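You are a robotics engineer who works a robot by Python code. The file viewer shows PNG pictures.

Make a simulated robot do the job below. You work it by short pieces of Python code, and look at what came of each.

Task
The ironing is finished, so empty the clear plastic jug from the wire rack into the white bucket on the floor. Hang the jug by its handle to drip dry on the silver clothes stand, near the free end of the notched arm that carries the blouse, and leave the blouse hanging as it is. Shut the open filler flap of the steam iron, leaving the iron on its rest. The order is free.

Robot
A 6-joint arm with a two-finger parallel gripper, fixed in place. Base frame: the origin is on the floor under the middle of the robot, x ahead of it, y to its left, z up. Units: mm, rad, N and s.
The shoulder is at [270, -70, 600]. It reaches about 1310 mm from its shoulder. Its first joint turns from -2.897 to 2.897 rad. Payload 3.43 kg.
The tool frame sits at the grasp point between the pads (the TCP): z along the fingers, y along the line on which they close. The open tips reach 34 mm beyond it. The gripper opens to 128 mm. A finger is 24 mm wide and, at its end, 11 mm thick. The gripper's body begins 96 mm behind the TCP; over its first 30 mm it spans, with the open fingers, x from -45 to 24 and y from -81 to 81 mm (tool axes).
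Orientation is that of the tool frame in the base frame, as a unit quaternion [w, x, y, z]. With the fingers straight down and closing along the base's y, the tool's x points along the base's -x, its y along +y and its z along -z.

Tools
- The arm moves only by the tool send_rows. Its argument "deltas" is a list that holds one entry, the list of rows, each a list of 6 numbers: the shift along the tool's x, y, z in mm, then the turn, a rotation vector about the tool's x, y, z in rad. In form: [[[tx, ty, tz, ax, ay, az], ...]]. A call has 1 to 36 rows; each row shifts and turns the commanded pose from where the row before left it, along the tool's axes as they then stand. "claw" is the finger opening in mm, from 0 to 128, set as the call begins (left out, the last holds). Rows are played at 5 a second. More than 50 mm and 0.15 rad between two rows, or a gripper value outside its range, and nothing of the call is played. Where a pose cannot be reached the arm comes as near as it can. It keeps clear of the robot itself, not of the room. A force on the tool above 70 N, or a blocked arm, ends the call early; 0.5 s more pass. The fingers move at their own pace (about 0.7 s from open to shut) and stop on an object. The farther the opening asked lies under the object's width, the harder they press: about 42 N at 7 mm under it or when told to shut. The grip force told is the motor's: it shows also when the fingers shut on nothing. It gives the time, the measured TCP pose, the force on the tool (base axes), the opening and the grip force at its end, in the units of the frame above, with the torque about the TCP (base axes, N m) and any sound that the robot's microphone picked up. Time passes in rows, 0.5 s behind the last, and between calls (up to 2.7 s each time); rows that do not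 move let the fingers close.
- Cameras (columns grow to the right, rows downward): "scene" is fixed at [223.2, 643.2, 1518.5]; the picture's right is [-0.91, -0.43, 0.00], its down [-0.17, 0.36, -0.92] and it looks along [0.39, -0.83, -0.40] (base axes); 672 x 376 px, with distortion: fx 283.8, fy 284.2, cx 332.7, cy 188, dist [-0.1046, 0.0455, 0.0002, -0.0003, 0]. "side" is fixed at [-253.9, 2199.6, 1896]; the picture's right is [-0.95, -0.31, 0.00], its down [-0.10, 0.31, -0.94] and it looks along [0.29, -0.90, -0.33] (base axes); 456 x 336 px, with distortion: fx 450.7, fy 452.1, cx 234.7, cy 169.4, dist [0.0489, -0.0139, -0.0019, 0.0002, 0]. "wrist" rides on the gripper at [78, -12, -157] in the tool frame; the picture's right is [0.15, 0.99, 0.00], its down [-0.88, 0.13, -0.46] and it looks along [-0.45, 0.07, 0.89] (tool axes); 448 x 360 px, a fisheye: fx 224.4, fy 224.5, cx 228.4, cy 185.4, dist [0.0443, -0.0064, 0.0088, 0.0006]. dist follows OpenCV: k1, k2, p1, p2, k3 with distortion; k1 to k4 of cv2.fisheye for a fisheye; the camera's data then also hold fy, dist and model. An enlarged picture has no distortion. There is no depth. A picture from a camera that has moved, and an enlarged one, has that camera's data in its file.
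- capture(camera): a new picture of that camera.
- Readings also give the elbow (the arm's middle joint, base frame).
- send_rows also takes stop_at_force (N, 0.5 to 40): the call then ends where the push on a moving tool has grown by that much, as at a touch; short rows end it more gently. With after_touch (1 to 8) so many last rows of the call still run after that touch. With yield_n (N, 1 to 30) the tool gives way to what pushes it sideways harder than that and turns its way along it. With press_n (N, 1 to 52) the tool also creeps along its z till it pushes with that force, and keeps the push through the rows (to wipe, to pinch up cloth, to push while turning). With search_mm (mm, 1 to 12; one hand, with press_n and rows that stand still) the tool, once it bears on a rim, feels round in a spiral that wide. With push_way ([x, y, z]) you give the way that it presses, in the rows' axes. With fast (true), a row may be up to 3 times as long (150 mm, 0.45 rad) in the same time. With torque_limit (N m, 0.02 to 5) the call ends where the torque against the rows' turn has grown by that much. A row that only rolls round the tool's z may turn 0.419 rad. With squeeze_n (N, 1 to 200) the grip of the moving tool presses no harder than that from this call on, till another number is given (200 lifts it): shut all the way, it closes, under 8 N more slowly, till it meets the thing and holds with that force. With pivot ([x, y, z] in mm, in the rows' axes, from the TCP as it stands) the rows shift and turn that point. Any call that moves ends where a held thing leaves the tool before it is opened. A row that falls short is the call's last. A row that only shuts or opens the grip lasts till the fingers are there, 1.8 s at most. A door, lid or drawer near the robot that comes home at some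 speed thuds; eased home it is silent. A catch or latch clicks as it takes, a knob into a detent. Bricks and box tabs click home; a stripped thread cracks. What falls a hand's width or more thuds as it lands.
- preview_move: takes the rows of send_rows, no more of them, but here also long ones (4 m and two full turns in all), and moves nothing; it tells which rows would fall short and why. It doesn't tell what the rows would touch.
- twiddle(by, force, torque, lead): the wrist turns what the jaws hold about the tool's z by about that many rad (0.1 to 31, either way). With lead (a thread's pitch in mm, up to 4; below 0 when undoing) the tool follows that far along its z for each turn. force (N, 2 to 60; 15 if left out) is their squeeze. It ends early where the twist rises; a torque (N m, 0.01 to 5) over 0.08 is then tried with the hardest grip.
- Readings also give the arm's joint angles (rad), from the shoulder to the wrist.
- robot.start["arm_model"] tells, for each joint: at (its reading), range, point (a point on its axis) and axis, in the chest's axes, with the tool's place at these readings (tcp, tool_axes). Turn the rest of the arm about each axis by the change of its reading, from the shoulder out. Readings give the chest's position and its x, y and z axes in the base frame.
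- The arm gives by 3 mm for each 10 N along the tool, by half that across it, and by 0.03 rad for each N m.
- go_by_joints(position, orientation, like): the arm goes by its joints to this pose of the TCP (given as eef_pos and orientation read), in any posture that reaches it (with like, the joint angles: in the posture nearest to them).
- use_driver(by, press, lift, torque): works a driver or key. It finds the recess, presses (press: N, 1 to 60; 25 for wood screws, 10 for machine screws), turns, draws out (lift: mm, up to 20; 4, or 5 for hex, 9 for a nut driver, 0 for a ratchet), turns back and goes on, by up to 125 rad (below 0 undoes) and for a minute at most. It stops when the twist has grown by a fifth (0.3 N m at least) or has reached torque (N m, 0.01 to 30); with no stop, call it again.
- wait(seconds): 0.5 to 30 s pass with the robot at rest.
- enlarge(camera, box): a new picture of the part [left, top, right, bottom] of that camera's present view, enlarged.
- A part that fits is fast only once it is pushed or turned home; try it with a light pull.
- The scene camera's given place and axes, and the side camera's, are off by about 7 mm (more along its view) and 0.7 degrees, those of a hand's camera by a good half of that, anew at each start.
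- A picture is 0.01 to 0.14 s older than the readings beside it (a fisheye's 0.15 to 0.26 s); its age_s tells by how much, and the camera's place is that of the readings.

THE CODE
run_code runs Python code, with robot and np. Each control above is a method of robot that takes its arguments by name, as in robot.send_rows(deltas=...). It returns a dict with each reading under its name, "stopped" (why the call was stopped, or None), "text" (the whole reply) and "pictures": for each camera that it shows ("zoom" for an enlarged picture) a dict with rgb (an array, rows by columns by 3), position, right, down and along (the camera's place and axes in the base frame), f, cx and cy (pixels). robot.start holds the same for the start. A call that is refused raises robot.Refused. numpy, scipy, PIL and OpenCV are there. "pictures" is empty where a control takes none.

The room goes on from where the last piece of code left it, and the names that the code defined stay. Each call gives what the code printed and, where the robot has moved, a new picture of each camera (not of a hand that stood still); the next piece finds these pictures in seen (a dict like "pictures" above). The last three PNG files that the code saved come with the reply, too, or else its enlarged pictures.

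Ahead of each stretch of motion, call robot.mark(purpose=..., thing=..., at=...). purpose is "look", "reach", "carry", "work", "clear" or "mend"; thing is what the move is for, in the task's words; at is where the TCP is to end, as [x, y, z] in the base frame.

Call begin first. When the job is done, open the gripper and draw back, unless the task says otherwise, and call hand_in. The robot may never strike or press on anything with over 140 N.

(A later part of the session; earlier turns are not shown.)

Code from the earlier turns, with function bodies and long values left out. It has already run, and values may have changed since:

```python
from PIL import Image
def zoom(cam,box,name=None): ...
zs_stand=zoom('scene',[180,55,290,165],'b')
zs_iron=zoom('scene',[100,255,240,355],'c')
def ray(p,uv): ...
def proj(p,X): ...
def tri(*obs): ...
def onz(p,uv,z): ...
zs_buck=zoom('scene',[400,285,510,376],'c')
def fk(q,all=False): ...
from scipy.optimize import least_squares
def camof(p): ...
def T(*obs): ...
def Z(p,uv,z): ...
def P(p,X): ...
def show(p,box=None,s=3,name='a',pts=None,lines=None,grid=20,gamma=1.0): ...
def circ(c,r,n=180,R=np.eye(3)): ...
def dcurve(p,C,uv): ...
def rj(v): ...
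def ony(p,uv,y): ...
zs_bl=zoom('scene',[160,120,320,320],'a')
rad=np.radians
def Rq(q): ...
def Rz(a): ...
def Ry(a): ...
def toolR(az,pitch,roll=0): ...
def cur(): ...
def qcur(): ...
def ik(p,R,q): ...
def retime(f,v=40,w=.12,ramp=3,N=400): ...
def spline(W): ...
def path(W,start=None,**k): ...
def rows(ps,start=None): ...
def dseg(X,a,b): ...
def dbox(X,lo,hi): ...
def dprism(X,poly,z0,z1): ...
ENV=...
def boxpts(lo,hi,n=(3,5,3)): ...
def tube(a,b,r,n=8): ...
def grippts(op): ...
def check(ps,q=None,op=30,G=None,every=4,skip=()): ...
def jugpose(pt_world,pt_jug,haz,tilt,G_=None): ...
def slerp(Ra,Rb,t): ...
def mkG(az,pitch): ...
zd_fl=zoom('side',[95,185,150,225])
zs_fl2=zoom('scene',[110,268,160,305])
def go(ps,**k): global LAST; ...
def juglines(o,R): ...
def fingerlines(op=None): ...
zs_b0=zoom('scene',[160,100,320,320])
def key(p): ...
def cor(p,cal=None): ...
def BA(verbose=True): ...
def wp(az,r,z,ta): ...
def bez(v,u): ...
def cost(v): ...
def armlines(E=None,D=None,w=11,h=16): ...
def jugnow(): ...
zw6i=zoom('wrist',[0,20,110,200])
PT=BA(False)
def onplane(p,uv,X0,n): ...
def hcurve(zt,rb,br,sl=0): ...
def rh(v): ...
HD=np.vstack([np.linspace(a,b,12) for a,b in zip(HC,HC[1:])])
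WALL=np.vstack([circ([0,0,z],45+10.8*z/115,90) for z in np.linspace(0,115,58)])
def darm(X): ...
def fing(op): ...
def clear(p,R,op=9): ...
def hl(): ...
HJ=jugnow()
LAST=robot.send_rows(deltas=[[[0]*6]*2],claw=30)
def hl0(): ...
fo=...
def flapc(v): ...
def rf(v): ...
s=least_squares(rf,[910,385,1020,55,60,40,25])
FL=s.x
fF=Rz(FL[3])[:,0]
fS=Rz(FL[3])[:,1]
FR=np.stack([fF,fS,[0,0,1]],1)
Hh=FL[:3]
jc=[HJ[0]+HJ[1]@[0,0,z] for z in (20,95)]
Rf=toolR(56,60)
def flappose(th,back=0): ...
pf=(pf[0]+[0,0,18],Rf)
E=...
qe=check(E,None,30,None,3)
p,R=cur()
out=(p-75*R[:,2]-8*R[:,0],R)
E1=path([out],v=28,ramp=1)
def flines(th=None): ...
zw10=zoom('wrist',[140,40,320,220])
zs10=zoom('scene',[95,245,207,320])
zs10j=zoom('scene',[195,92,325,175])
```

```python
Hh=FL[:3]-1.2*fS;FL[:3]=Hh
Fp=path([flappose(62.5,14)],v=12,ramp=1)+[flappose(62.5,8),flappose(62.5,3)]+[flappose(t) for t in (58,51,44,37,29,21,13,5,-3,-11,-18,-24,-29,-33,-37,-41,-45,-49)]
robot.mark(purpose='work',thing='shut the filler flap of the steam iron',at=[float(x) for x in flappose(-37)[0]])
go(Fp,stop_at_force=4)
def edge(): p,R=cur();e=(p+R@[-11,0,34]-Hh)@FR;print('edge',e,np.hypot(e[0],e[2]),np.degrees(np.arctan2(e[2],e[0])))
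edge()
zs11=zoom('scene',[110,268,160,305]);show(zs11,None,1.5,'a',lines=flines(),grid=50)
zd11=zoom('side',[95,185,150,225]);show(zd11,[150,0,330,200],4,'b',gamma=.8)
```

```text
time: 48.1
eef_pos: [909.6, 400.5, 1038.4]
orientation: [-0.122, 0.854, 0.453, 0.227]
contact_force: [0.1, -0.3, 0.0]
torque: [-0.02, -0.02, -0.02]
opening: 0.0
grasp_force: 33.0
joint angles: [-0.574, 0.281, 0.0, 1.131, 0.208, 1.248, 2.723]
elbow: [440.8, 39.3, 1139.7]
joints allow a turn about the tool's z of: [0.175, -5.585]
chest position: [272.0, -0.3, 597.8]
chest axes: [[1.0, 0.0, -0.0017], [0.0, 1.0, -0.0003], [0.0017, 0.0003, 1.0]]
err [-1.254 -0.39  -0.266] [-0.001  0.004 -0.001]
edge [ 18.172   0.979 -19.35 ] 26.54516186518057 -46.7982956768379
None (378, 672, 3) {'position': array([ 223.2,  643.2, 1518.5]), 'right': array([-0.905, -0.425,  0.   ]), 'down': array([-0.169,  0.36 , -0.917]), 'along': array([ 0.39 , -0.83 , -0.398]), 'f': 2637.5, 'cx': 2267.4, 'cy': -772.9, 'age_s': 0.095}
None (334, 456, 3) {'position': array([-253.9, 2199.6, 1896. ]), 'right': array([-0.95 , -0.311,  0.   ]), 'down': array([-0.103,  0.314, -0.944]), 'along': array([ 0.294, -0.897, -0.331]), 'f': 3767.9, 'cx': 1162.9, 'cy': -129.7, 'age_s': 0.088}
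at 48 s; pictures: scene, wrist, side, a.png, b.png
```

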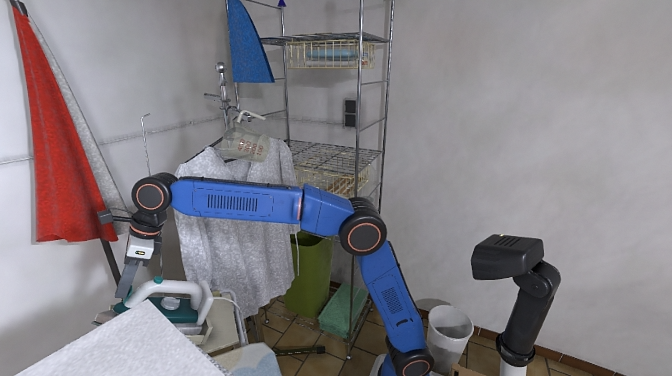

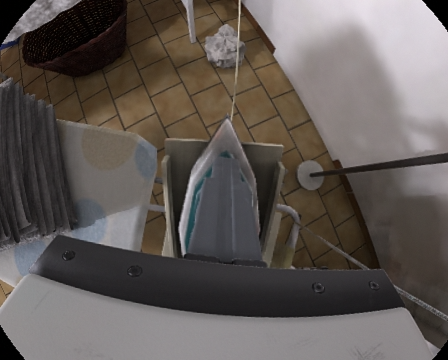

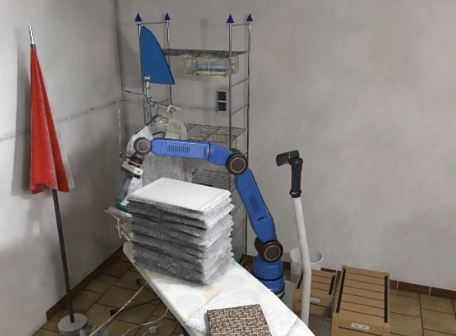

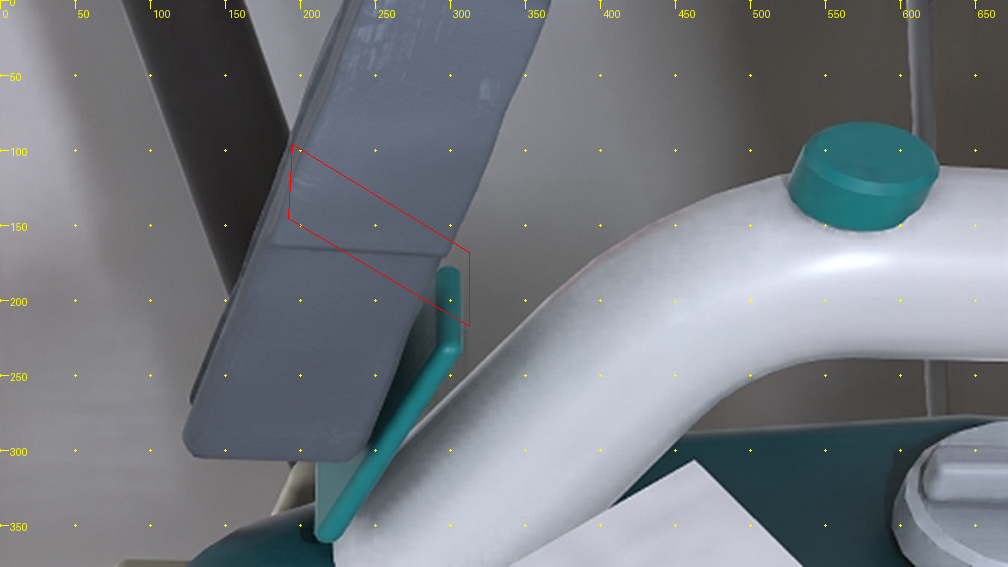

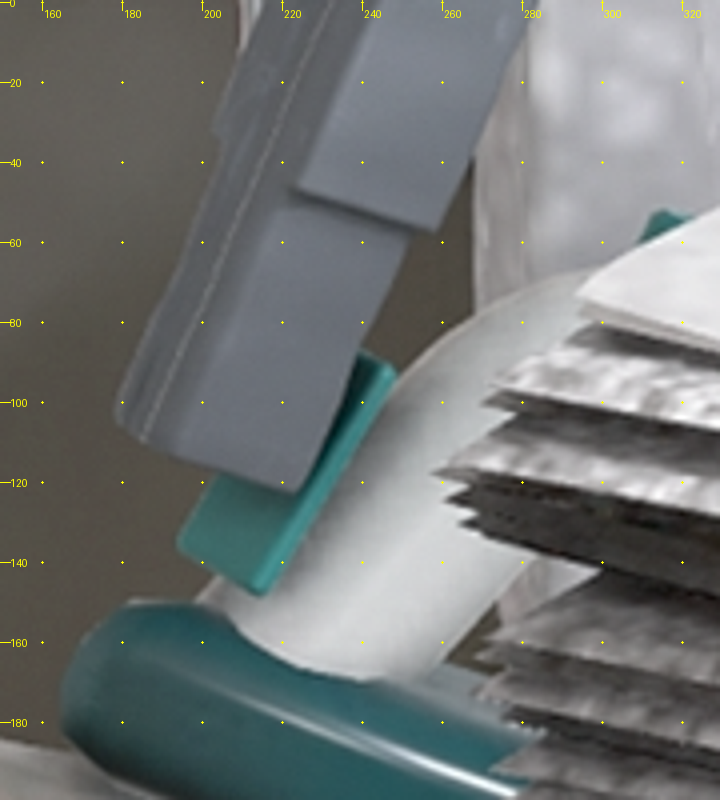

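```python
def flapang(p,a,b):
    A=(onplane(p,a,Hh+11*fS,fS)-Hh)@FR;B=(onplane(p,b,Hh+11*fS,fS)-Hh)@FR;print(A,B,np.degrees(np.arctan2(B[2]-A[2],B[0]-A[0])))
flapang(zs11,(300,230),(217,354));flapang(zs_fl2,(313,220),(192,149))
p,R=cur();e0=p+R@[-11,0,34];dn=FR@[-np.sin(rad(50)),0,-np.cos(rad(50))]
Pp=[]
for k in range(1,9):
    Rk=toolR(56,60+min(k,6));Pp.append((e0+k*dn-Rk@[-11,0,34],Rk))
robot.mark(purpose='work',thing='shut the filler flap of the steam iron',at=[float(x) for x in Pp[2][0]])
go(Pp,stop_at_force=3);edge()
zs12=zoom('scene',[110,268,160,305]);show(zs12,None,1.5,'a',grid=50)
zd12=zoom('side',[95,185,150,225]);show(zd12,[150,0,330,200],4,'b',gamma=.8)
```

```text
[ 3.172 11.    -2.218] [ 27.197  11.    -29.746] -48.887341718128745
[ 0.067 11.    -0.628] [16.819 11.    31.142] 62.19800622101598
time: 50.0
eef_pos: [908.8, 400.8, 1036.2]
orientation: [-0.101, 0.864, 0.456, 0.189]
contact_force: [0.2, 1.1, 0.9]
torque: [0.03, -0.04, -0.01]
opening: 0.0
grasp_force: 32.7
joint angles: [-0.585, 0.323, 0.0, 1.056, 0.164, 1.363, 2.751]
elbow: [456.4, 52.8, 1127.5]
joints allow a turn about the tool's z of: [0.175, -5.76]
chest position: [271.1, 0.0, 598.1]
chest axes: [[1.0, 0.0, -0.0018], [0.0, 1.0, -0.0005], [0.0018, 0.0005, 1.0]]
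heard: thud
stopped in row 7: the force on the tool changed by as much as was asked; the commanded pose now lies on the row's line, as far along as the tool got
err [0.339 2.56  2.371] [ 0.012 -0.006 -0.006]
edge [ 14.89    1.995 -22.069] 26.6223503018684 -55.9919346421733
None (378, 672, 3) {'position': array([ 223.2,  643.2, 1518.5]), 'right': array([-0.905, -0.425,  0.   ]), 'down': array([-0.169,  0.36 , -0.917]), 'along': array([ 0.39 , -0.83 , -0.398]), 'f': 2637.5, 'cx': 2267.4, 'cy': -772.9, 'age_s': 0.089}
None (334, 456, 3) {'position': array([-253.9, 2199.6, 1896. ]), 'right': array([-0.95 , -0.311,  0.   ]), 'down': array([-0.103,  0.314, -0.944]), 'along': array([ 0.294, -0.897, -0.331]), 'f': 3767.9, 'cx': 1162.9, 'cy': -129.7, 'age_s': 0.082}
at 50 s; pictures: scene, wrist, side, a.png, b.png
```

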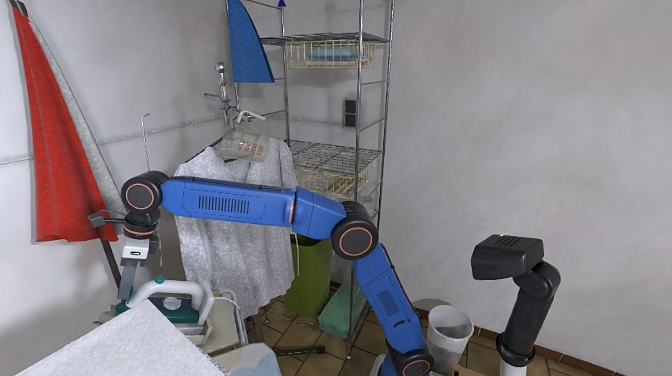

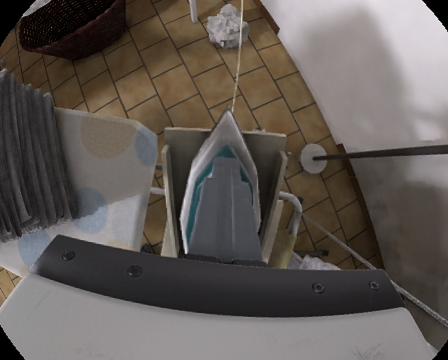

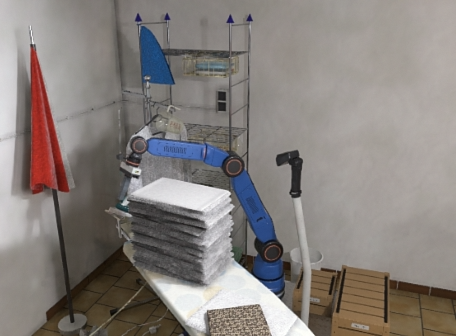

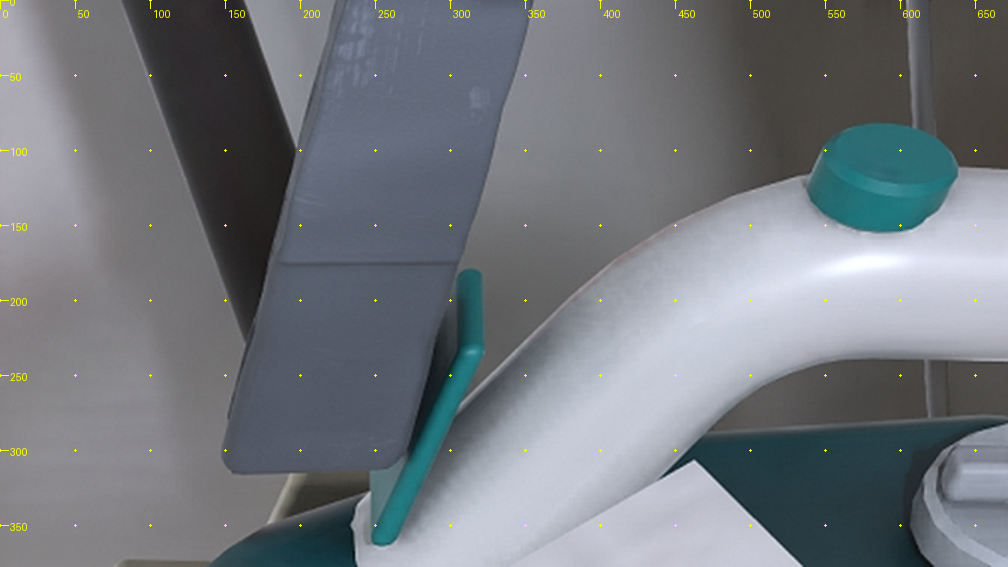

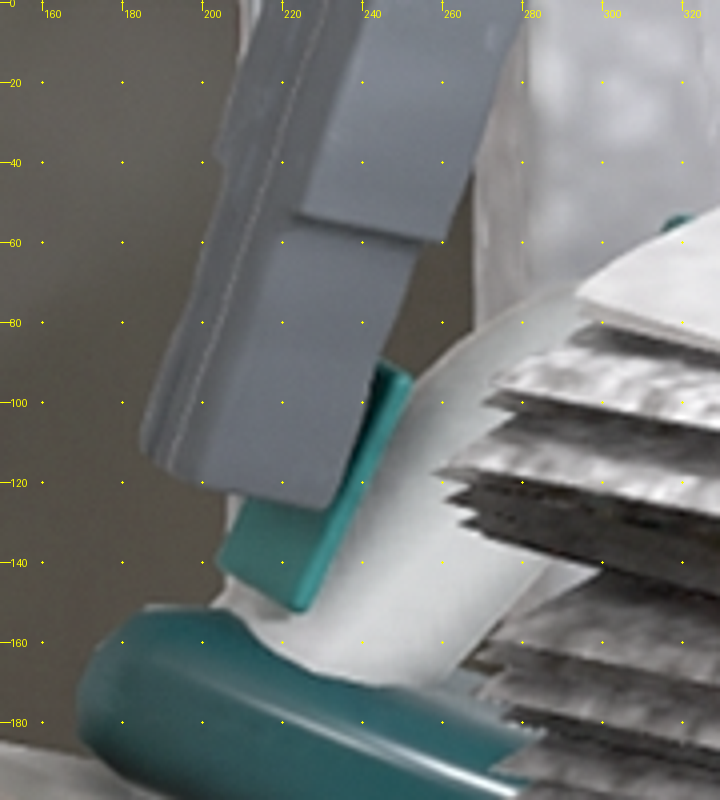

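```python
flapang(zs12,(314,232),(255,356))
p,R=cur();Bk=path([(p+FR@[12,0,16],R),(p+FR@[0,0,70],R),(p+FR@[-35,0,135],R)],v=30,ramp=2);check(Bk,None,128,None,3)
robot.mark(purpose='clear',thing='steam iron',at=[float(x) for x in Bk[-1][0]])
go(Bk,claw=128)
zs13=zoom('scene',[110,268,160,305]);show(zs13,None,1.5,'a',grid=50)
zw13=zoom('wrist',[160,80,300,250]);show(zw13,None,2,'b',grid=0)
zs14=zoom('scene',[160,100,320,320])
Image.fromarray(np.hstack([zs_b0['rgb'][:,170:520],zs14['rgb'][:,170:520]])).resize((1400,756),Image.BICUBIC).save('c.png')
```

```text
[ 0.735 11.    -4.219] [ 20.51  11.   -34.41] -56.774225916620956
0 [ 911.  405. 1041.] [-0.59  0.34  1.03  0.16  1.38  2.76] margin 0.24 dq 0.03 
3 [ 909.  401. 1105.] [-0.59  0.39  0.8   0.16  1.55  2.79] margin 0.22 dq 0.08 
6 [ 893.  374. 1166.] [-0.57  0.42  0.61  0.17  1.71  2.79] margin 0.21 dq 0.04 
7 [ 891.  371. 1171.] [-0.56  0.42  0.6   0.17  1.72  2.79] margin 0.21 dq 0.02 
{('grip', 'iron'): (18, 0)}
time: 52.0
eef_pos: [893.9, 370.7, 1170.3]
orientation: [-0.097, 0.864, 0.457, 0.187]
contact_force: [-0.6, -0.4, 0.1]
torque: [0.02, 0.02, -0.02]
opening: 127.9
grasp_force: 0.1
joint angles: [-0.564, 0.431, 0.0, 0.571, 0.164, 1.744, 2.793]
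elbow: [506.7, 80.0, 1102.2]
joints allow a turn about the tool's z of: [0.175, -5.76]
chest position: [271.1, 0.0, 598.1]
chest axes: [[1.0, 0.0, -0.0018], [0.0, 1.0, -0.0004], [0.0018, 0.0004, 1.0]]
err [ 2.713  0.146 -0.9  ] [-0.009 -0.     0.001]
None (378, 672, 3) {'position': array([ 223.2,  643.2, 1518.5]), 'right': array([-0.905, -0.425,  0.   ]), 'down': array([-0.169,  0.36 , -0.917]), 'along': array([ 0.39 , -0.83 , -0.398]), 'f': 2637.5, 'cx': 2267.4, 'cy': -772.9, 'age_s': 0.099}
None (448, 448, 3) {'position': array([ 888. ,  383.5, 1344.5]), 'right': array([ 0.892, -0.448,  0.062]), 'down': array([-0.451, -0.891,  0.054]), 'along': array([ 0.031, -0.077, -0.997]), 'f': 544.2, 'cx': 219.2, 'cy': 282.1, 'age_s': 0.184}
None (378, 672, 3) {'position': array([ 223.2,  643.2, 1518.5]), 'right': array([-0.905, -0.425,  0.   ]), 'down': array([-0.169,  0.36 , -0.917]), 'along': array([ 0.39 , -0.83 , -0.398]), 'f': 465.7, 'cx': 495.1, 'cy': 150.3, 'age_s': 0.099}
at 52 s; pictures: scene, wrist, side, a.png, b.png, c.png
```

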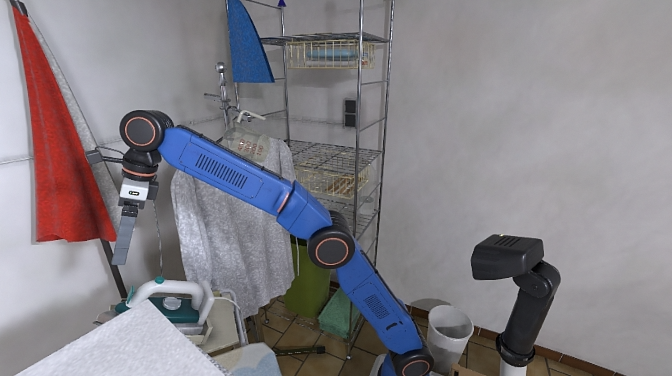

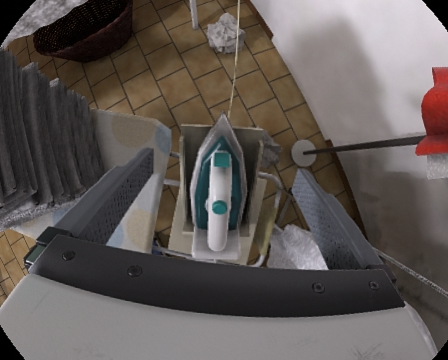

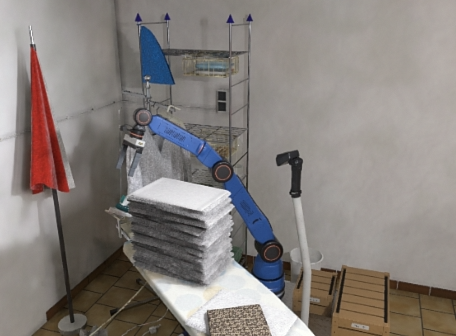

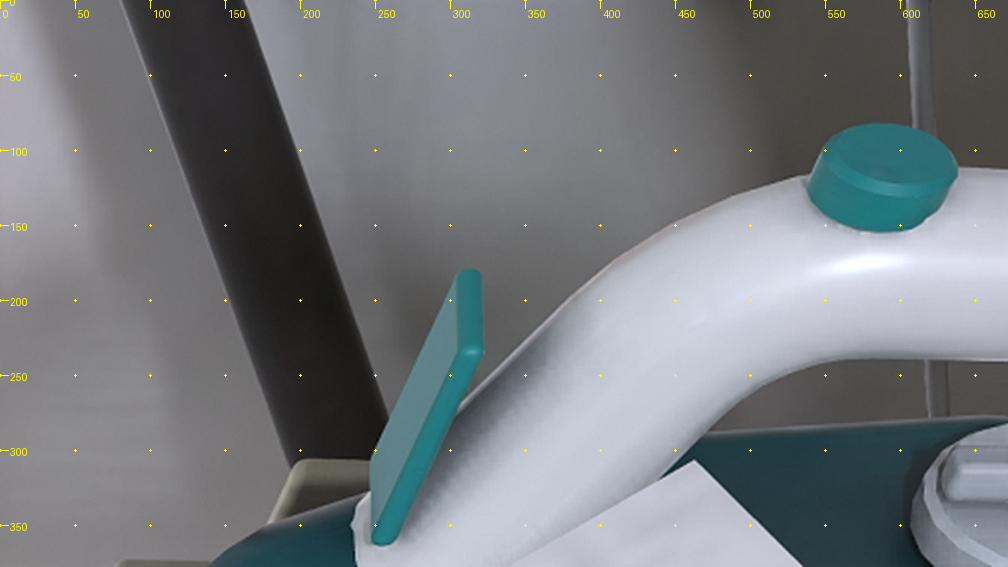

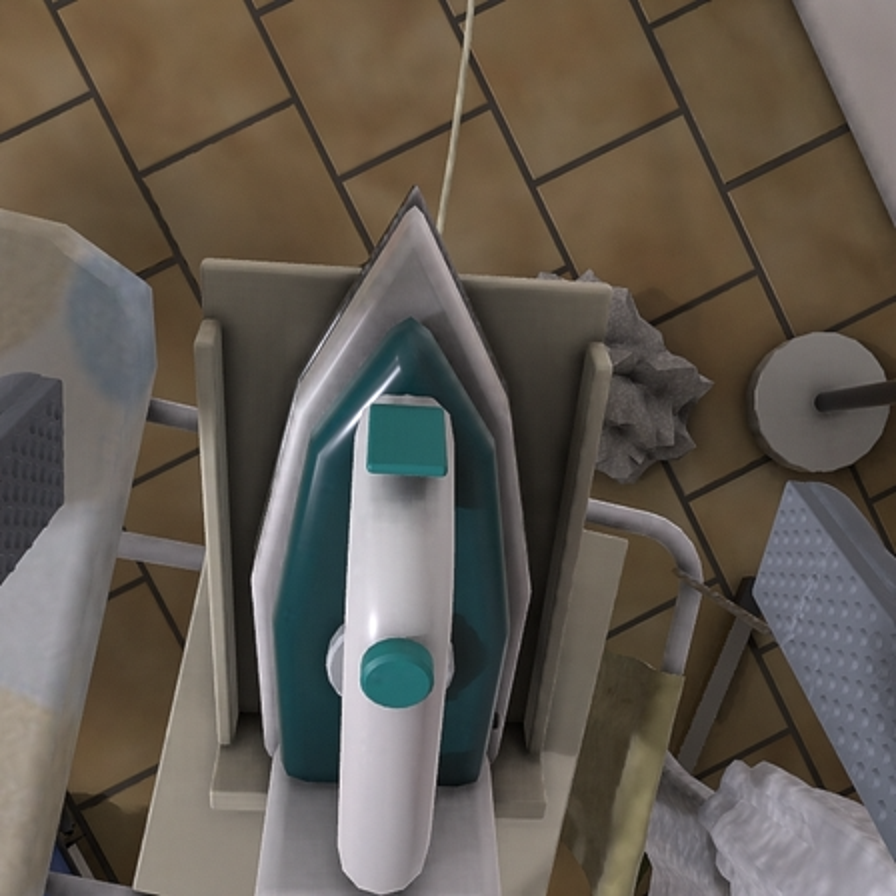

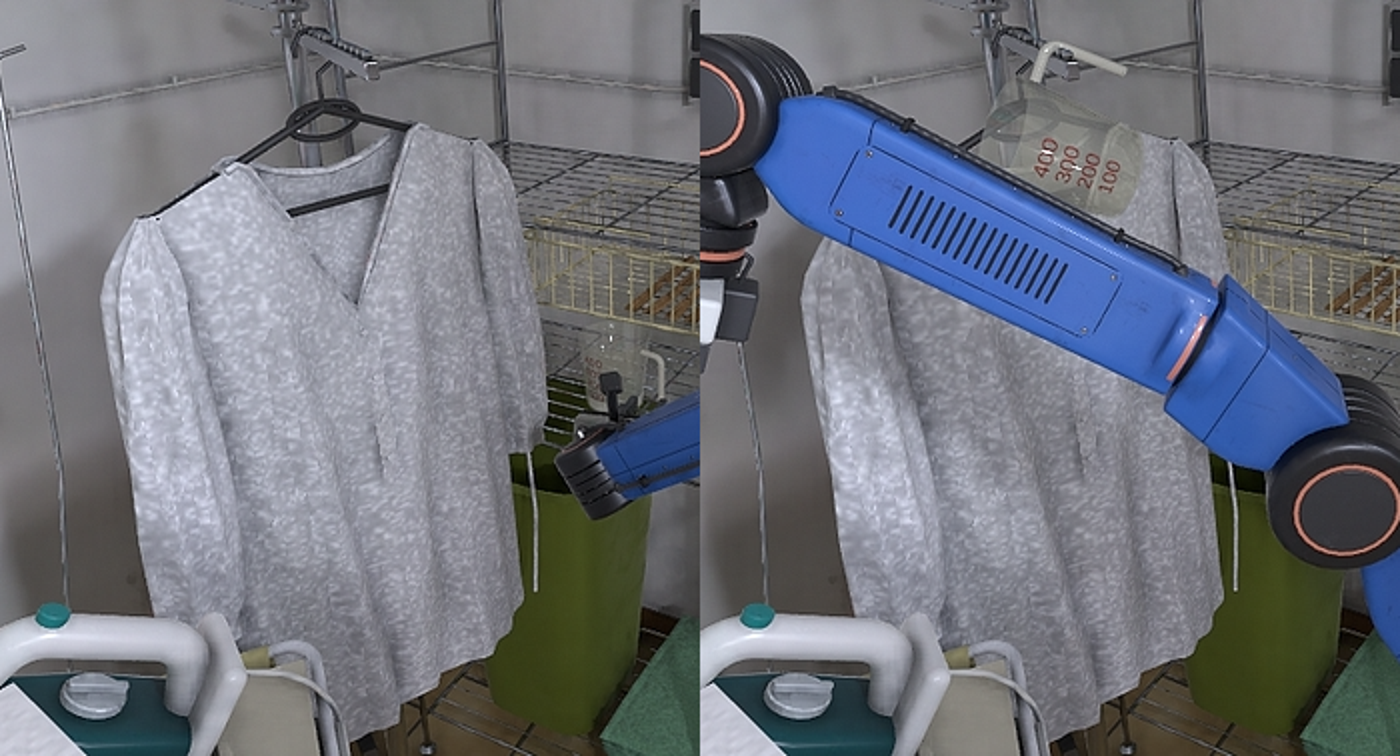

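```python
z=zoom('scene',[400,285,510,376]);Image.fromarray(np.vstack([zs_buck['rgb'],z['rgb']])).save('a.png')
zoom('side',[130,85,206,141],'b');
```

```text
None (378, 672, 3) {'position': array([ 223.2,  643.2, 1518.5]), 'right': array([-0.905, -0.425,  0.   ]), 'down': array([-0.169,  0.36 , -0.917]), 'along': array([ 0.39 , -0.83 , -0.398]), 'f': 1063.6, 'cx': -145.2, 'cy': -369.3, 'age_s': 0.099}
b (334, 456, 3) {'position': array([-253.9, 2199.6, 1896. ]), 'right': array([-0.95 , -0.311,  0.   ]), 'down': array([-0.103,  0.314, -0.944]), 'along': array([ 0.294, -0.897, -0.331]), 'f': 2702.8, 'cx': 626.8, 'cy': 503.1, 'age_s': 0.092}
at 52 s; pictures: a.png, b.png
```

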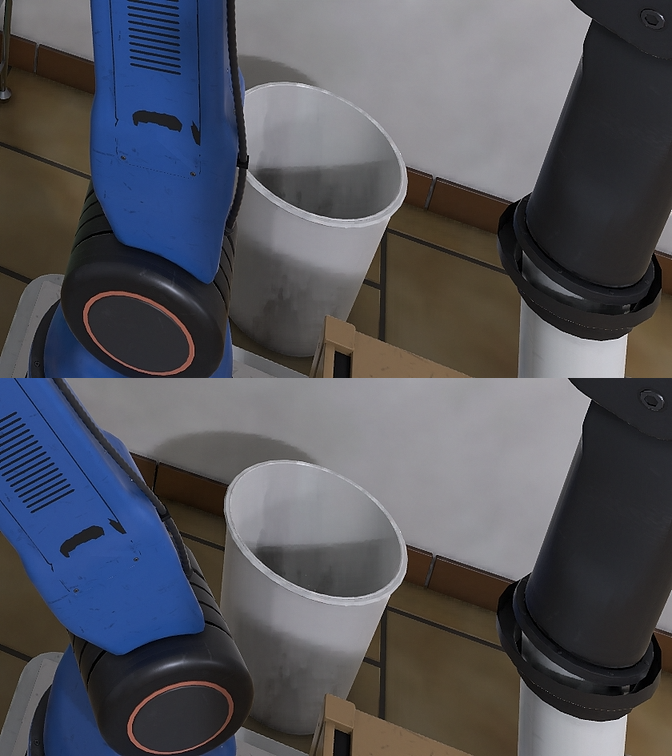

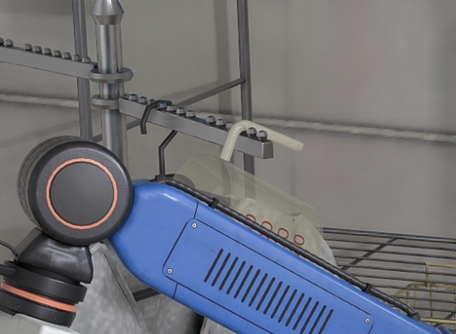

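Request:
hand_in()

```text
Handed in.
```

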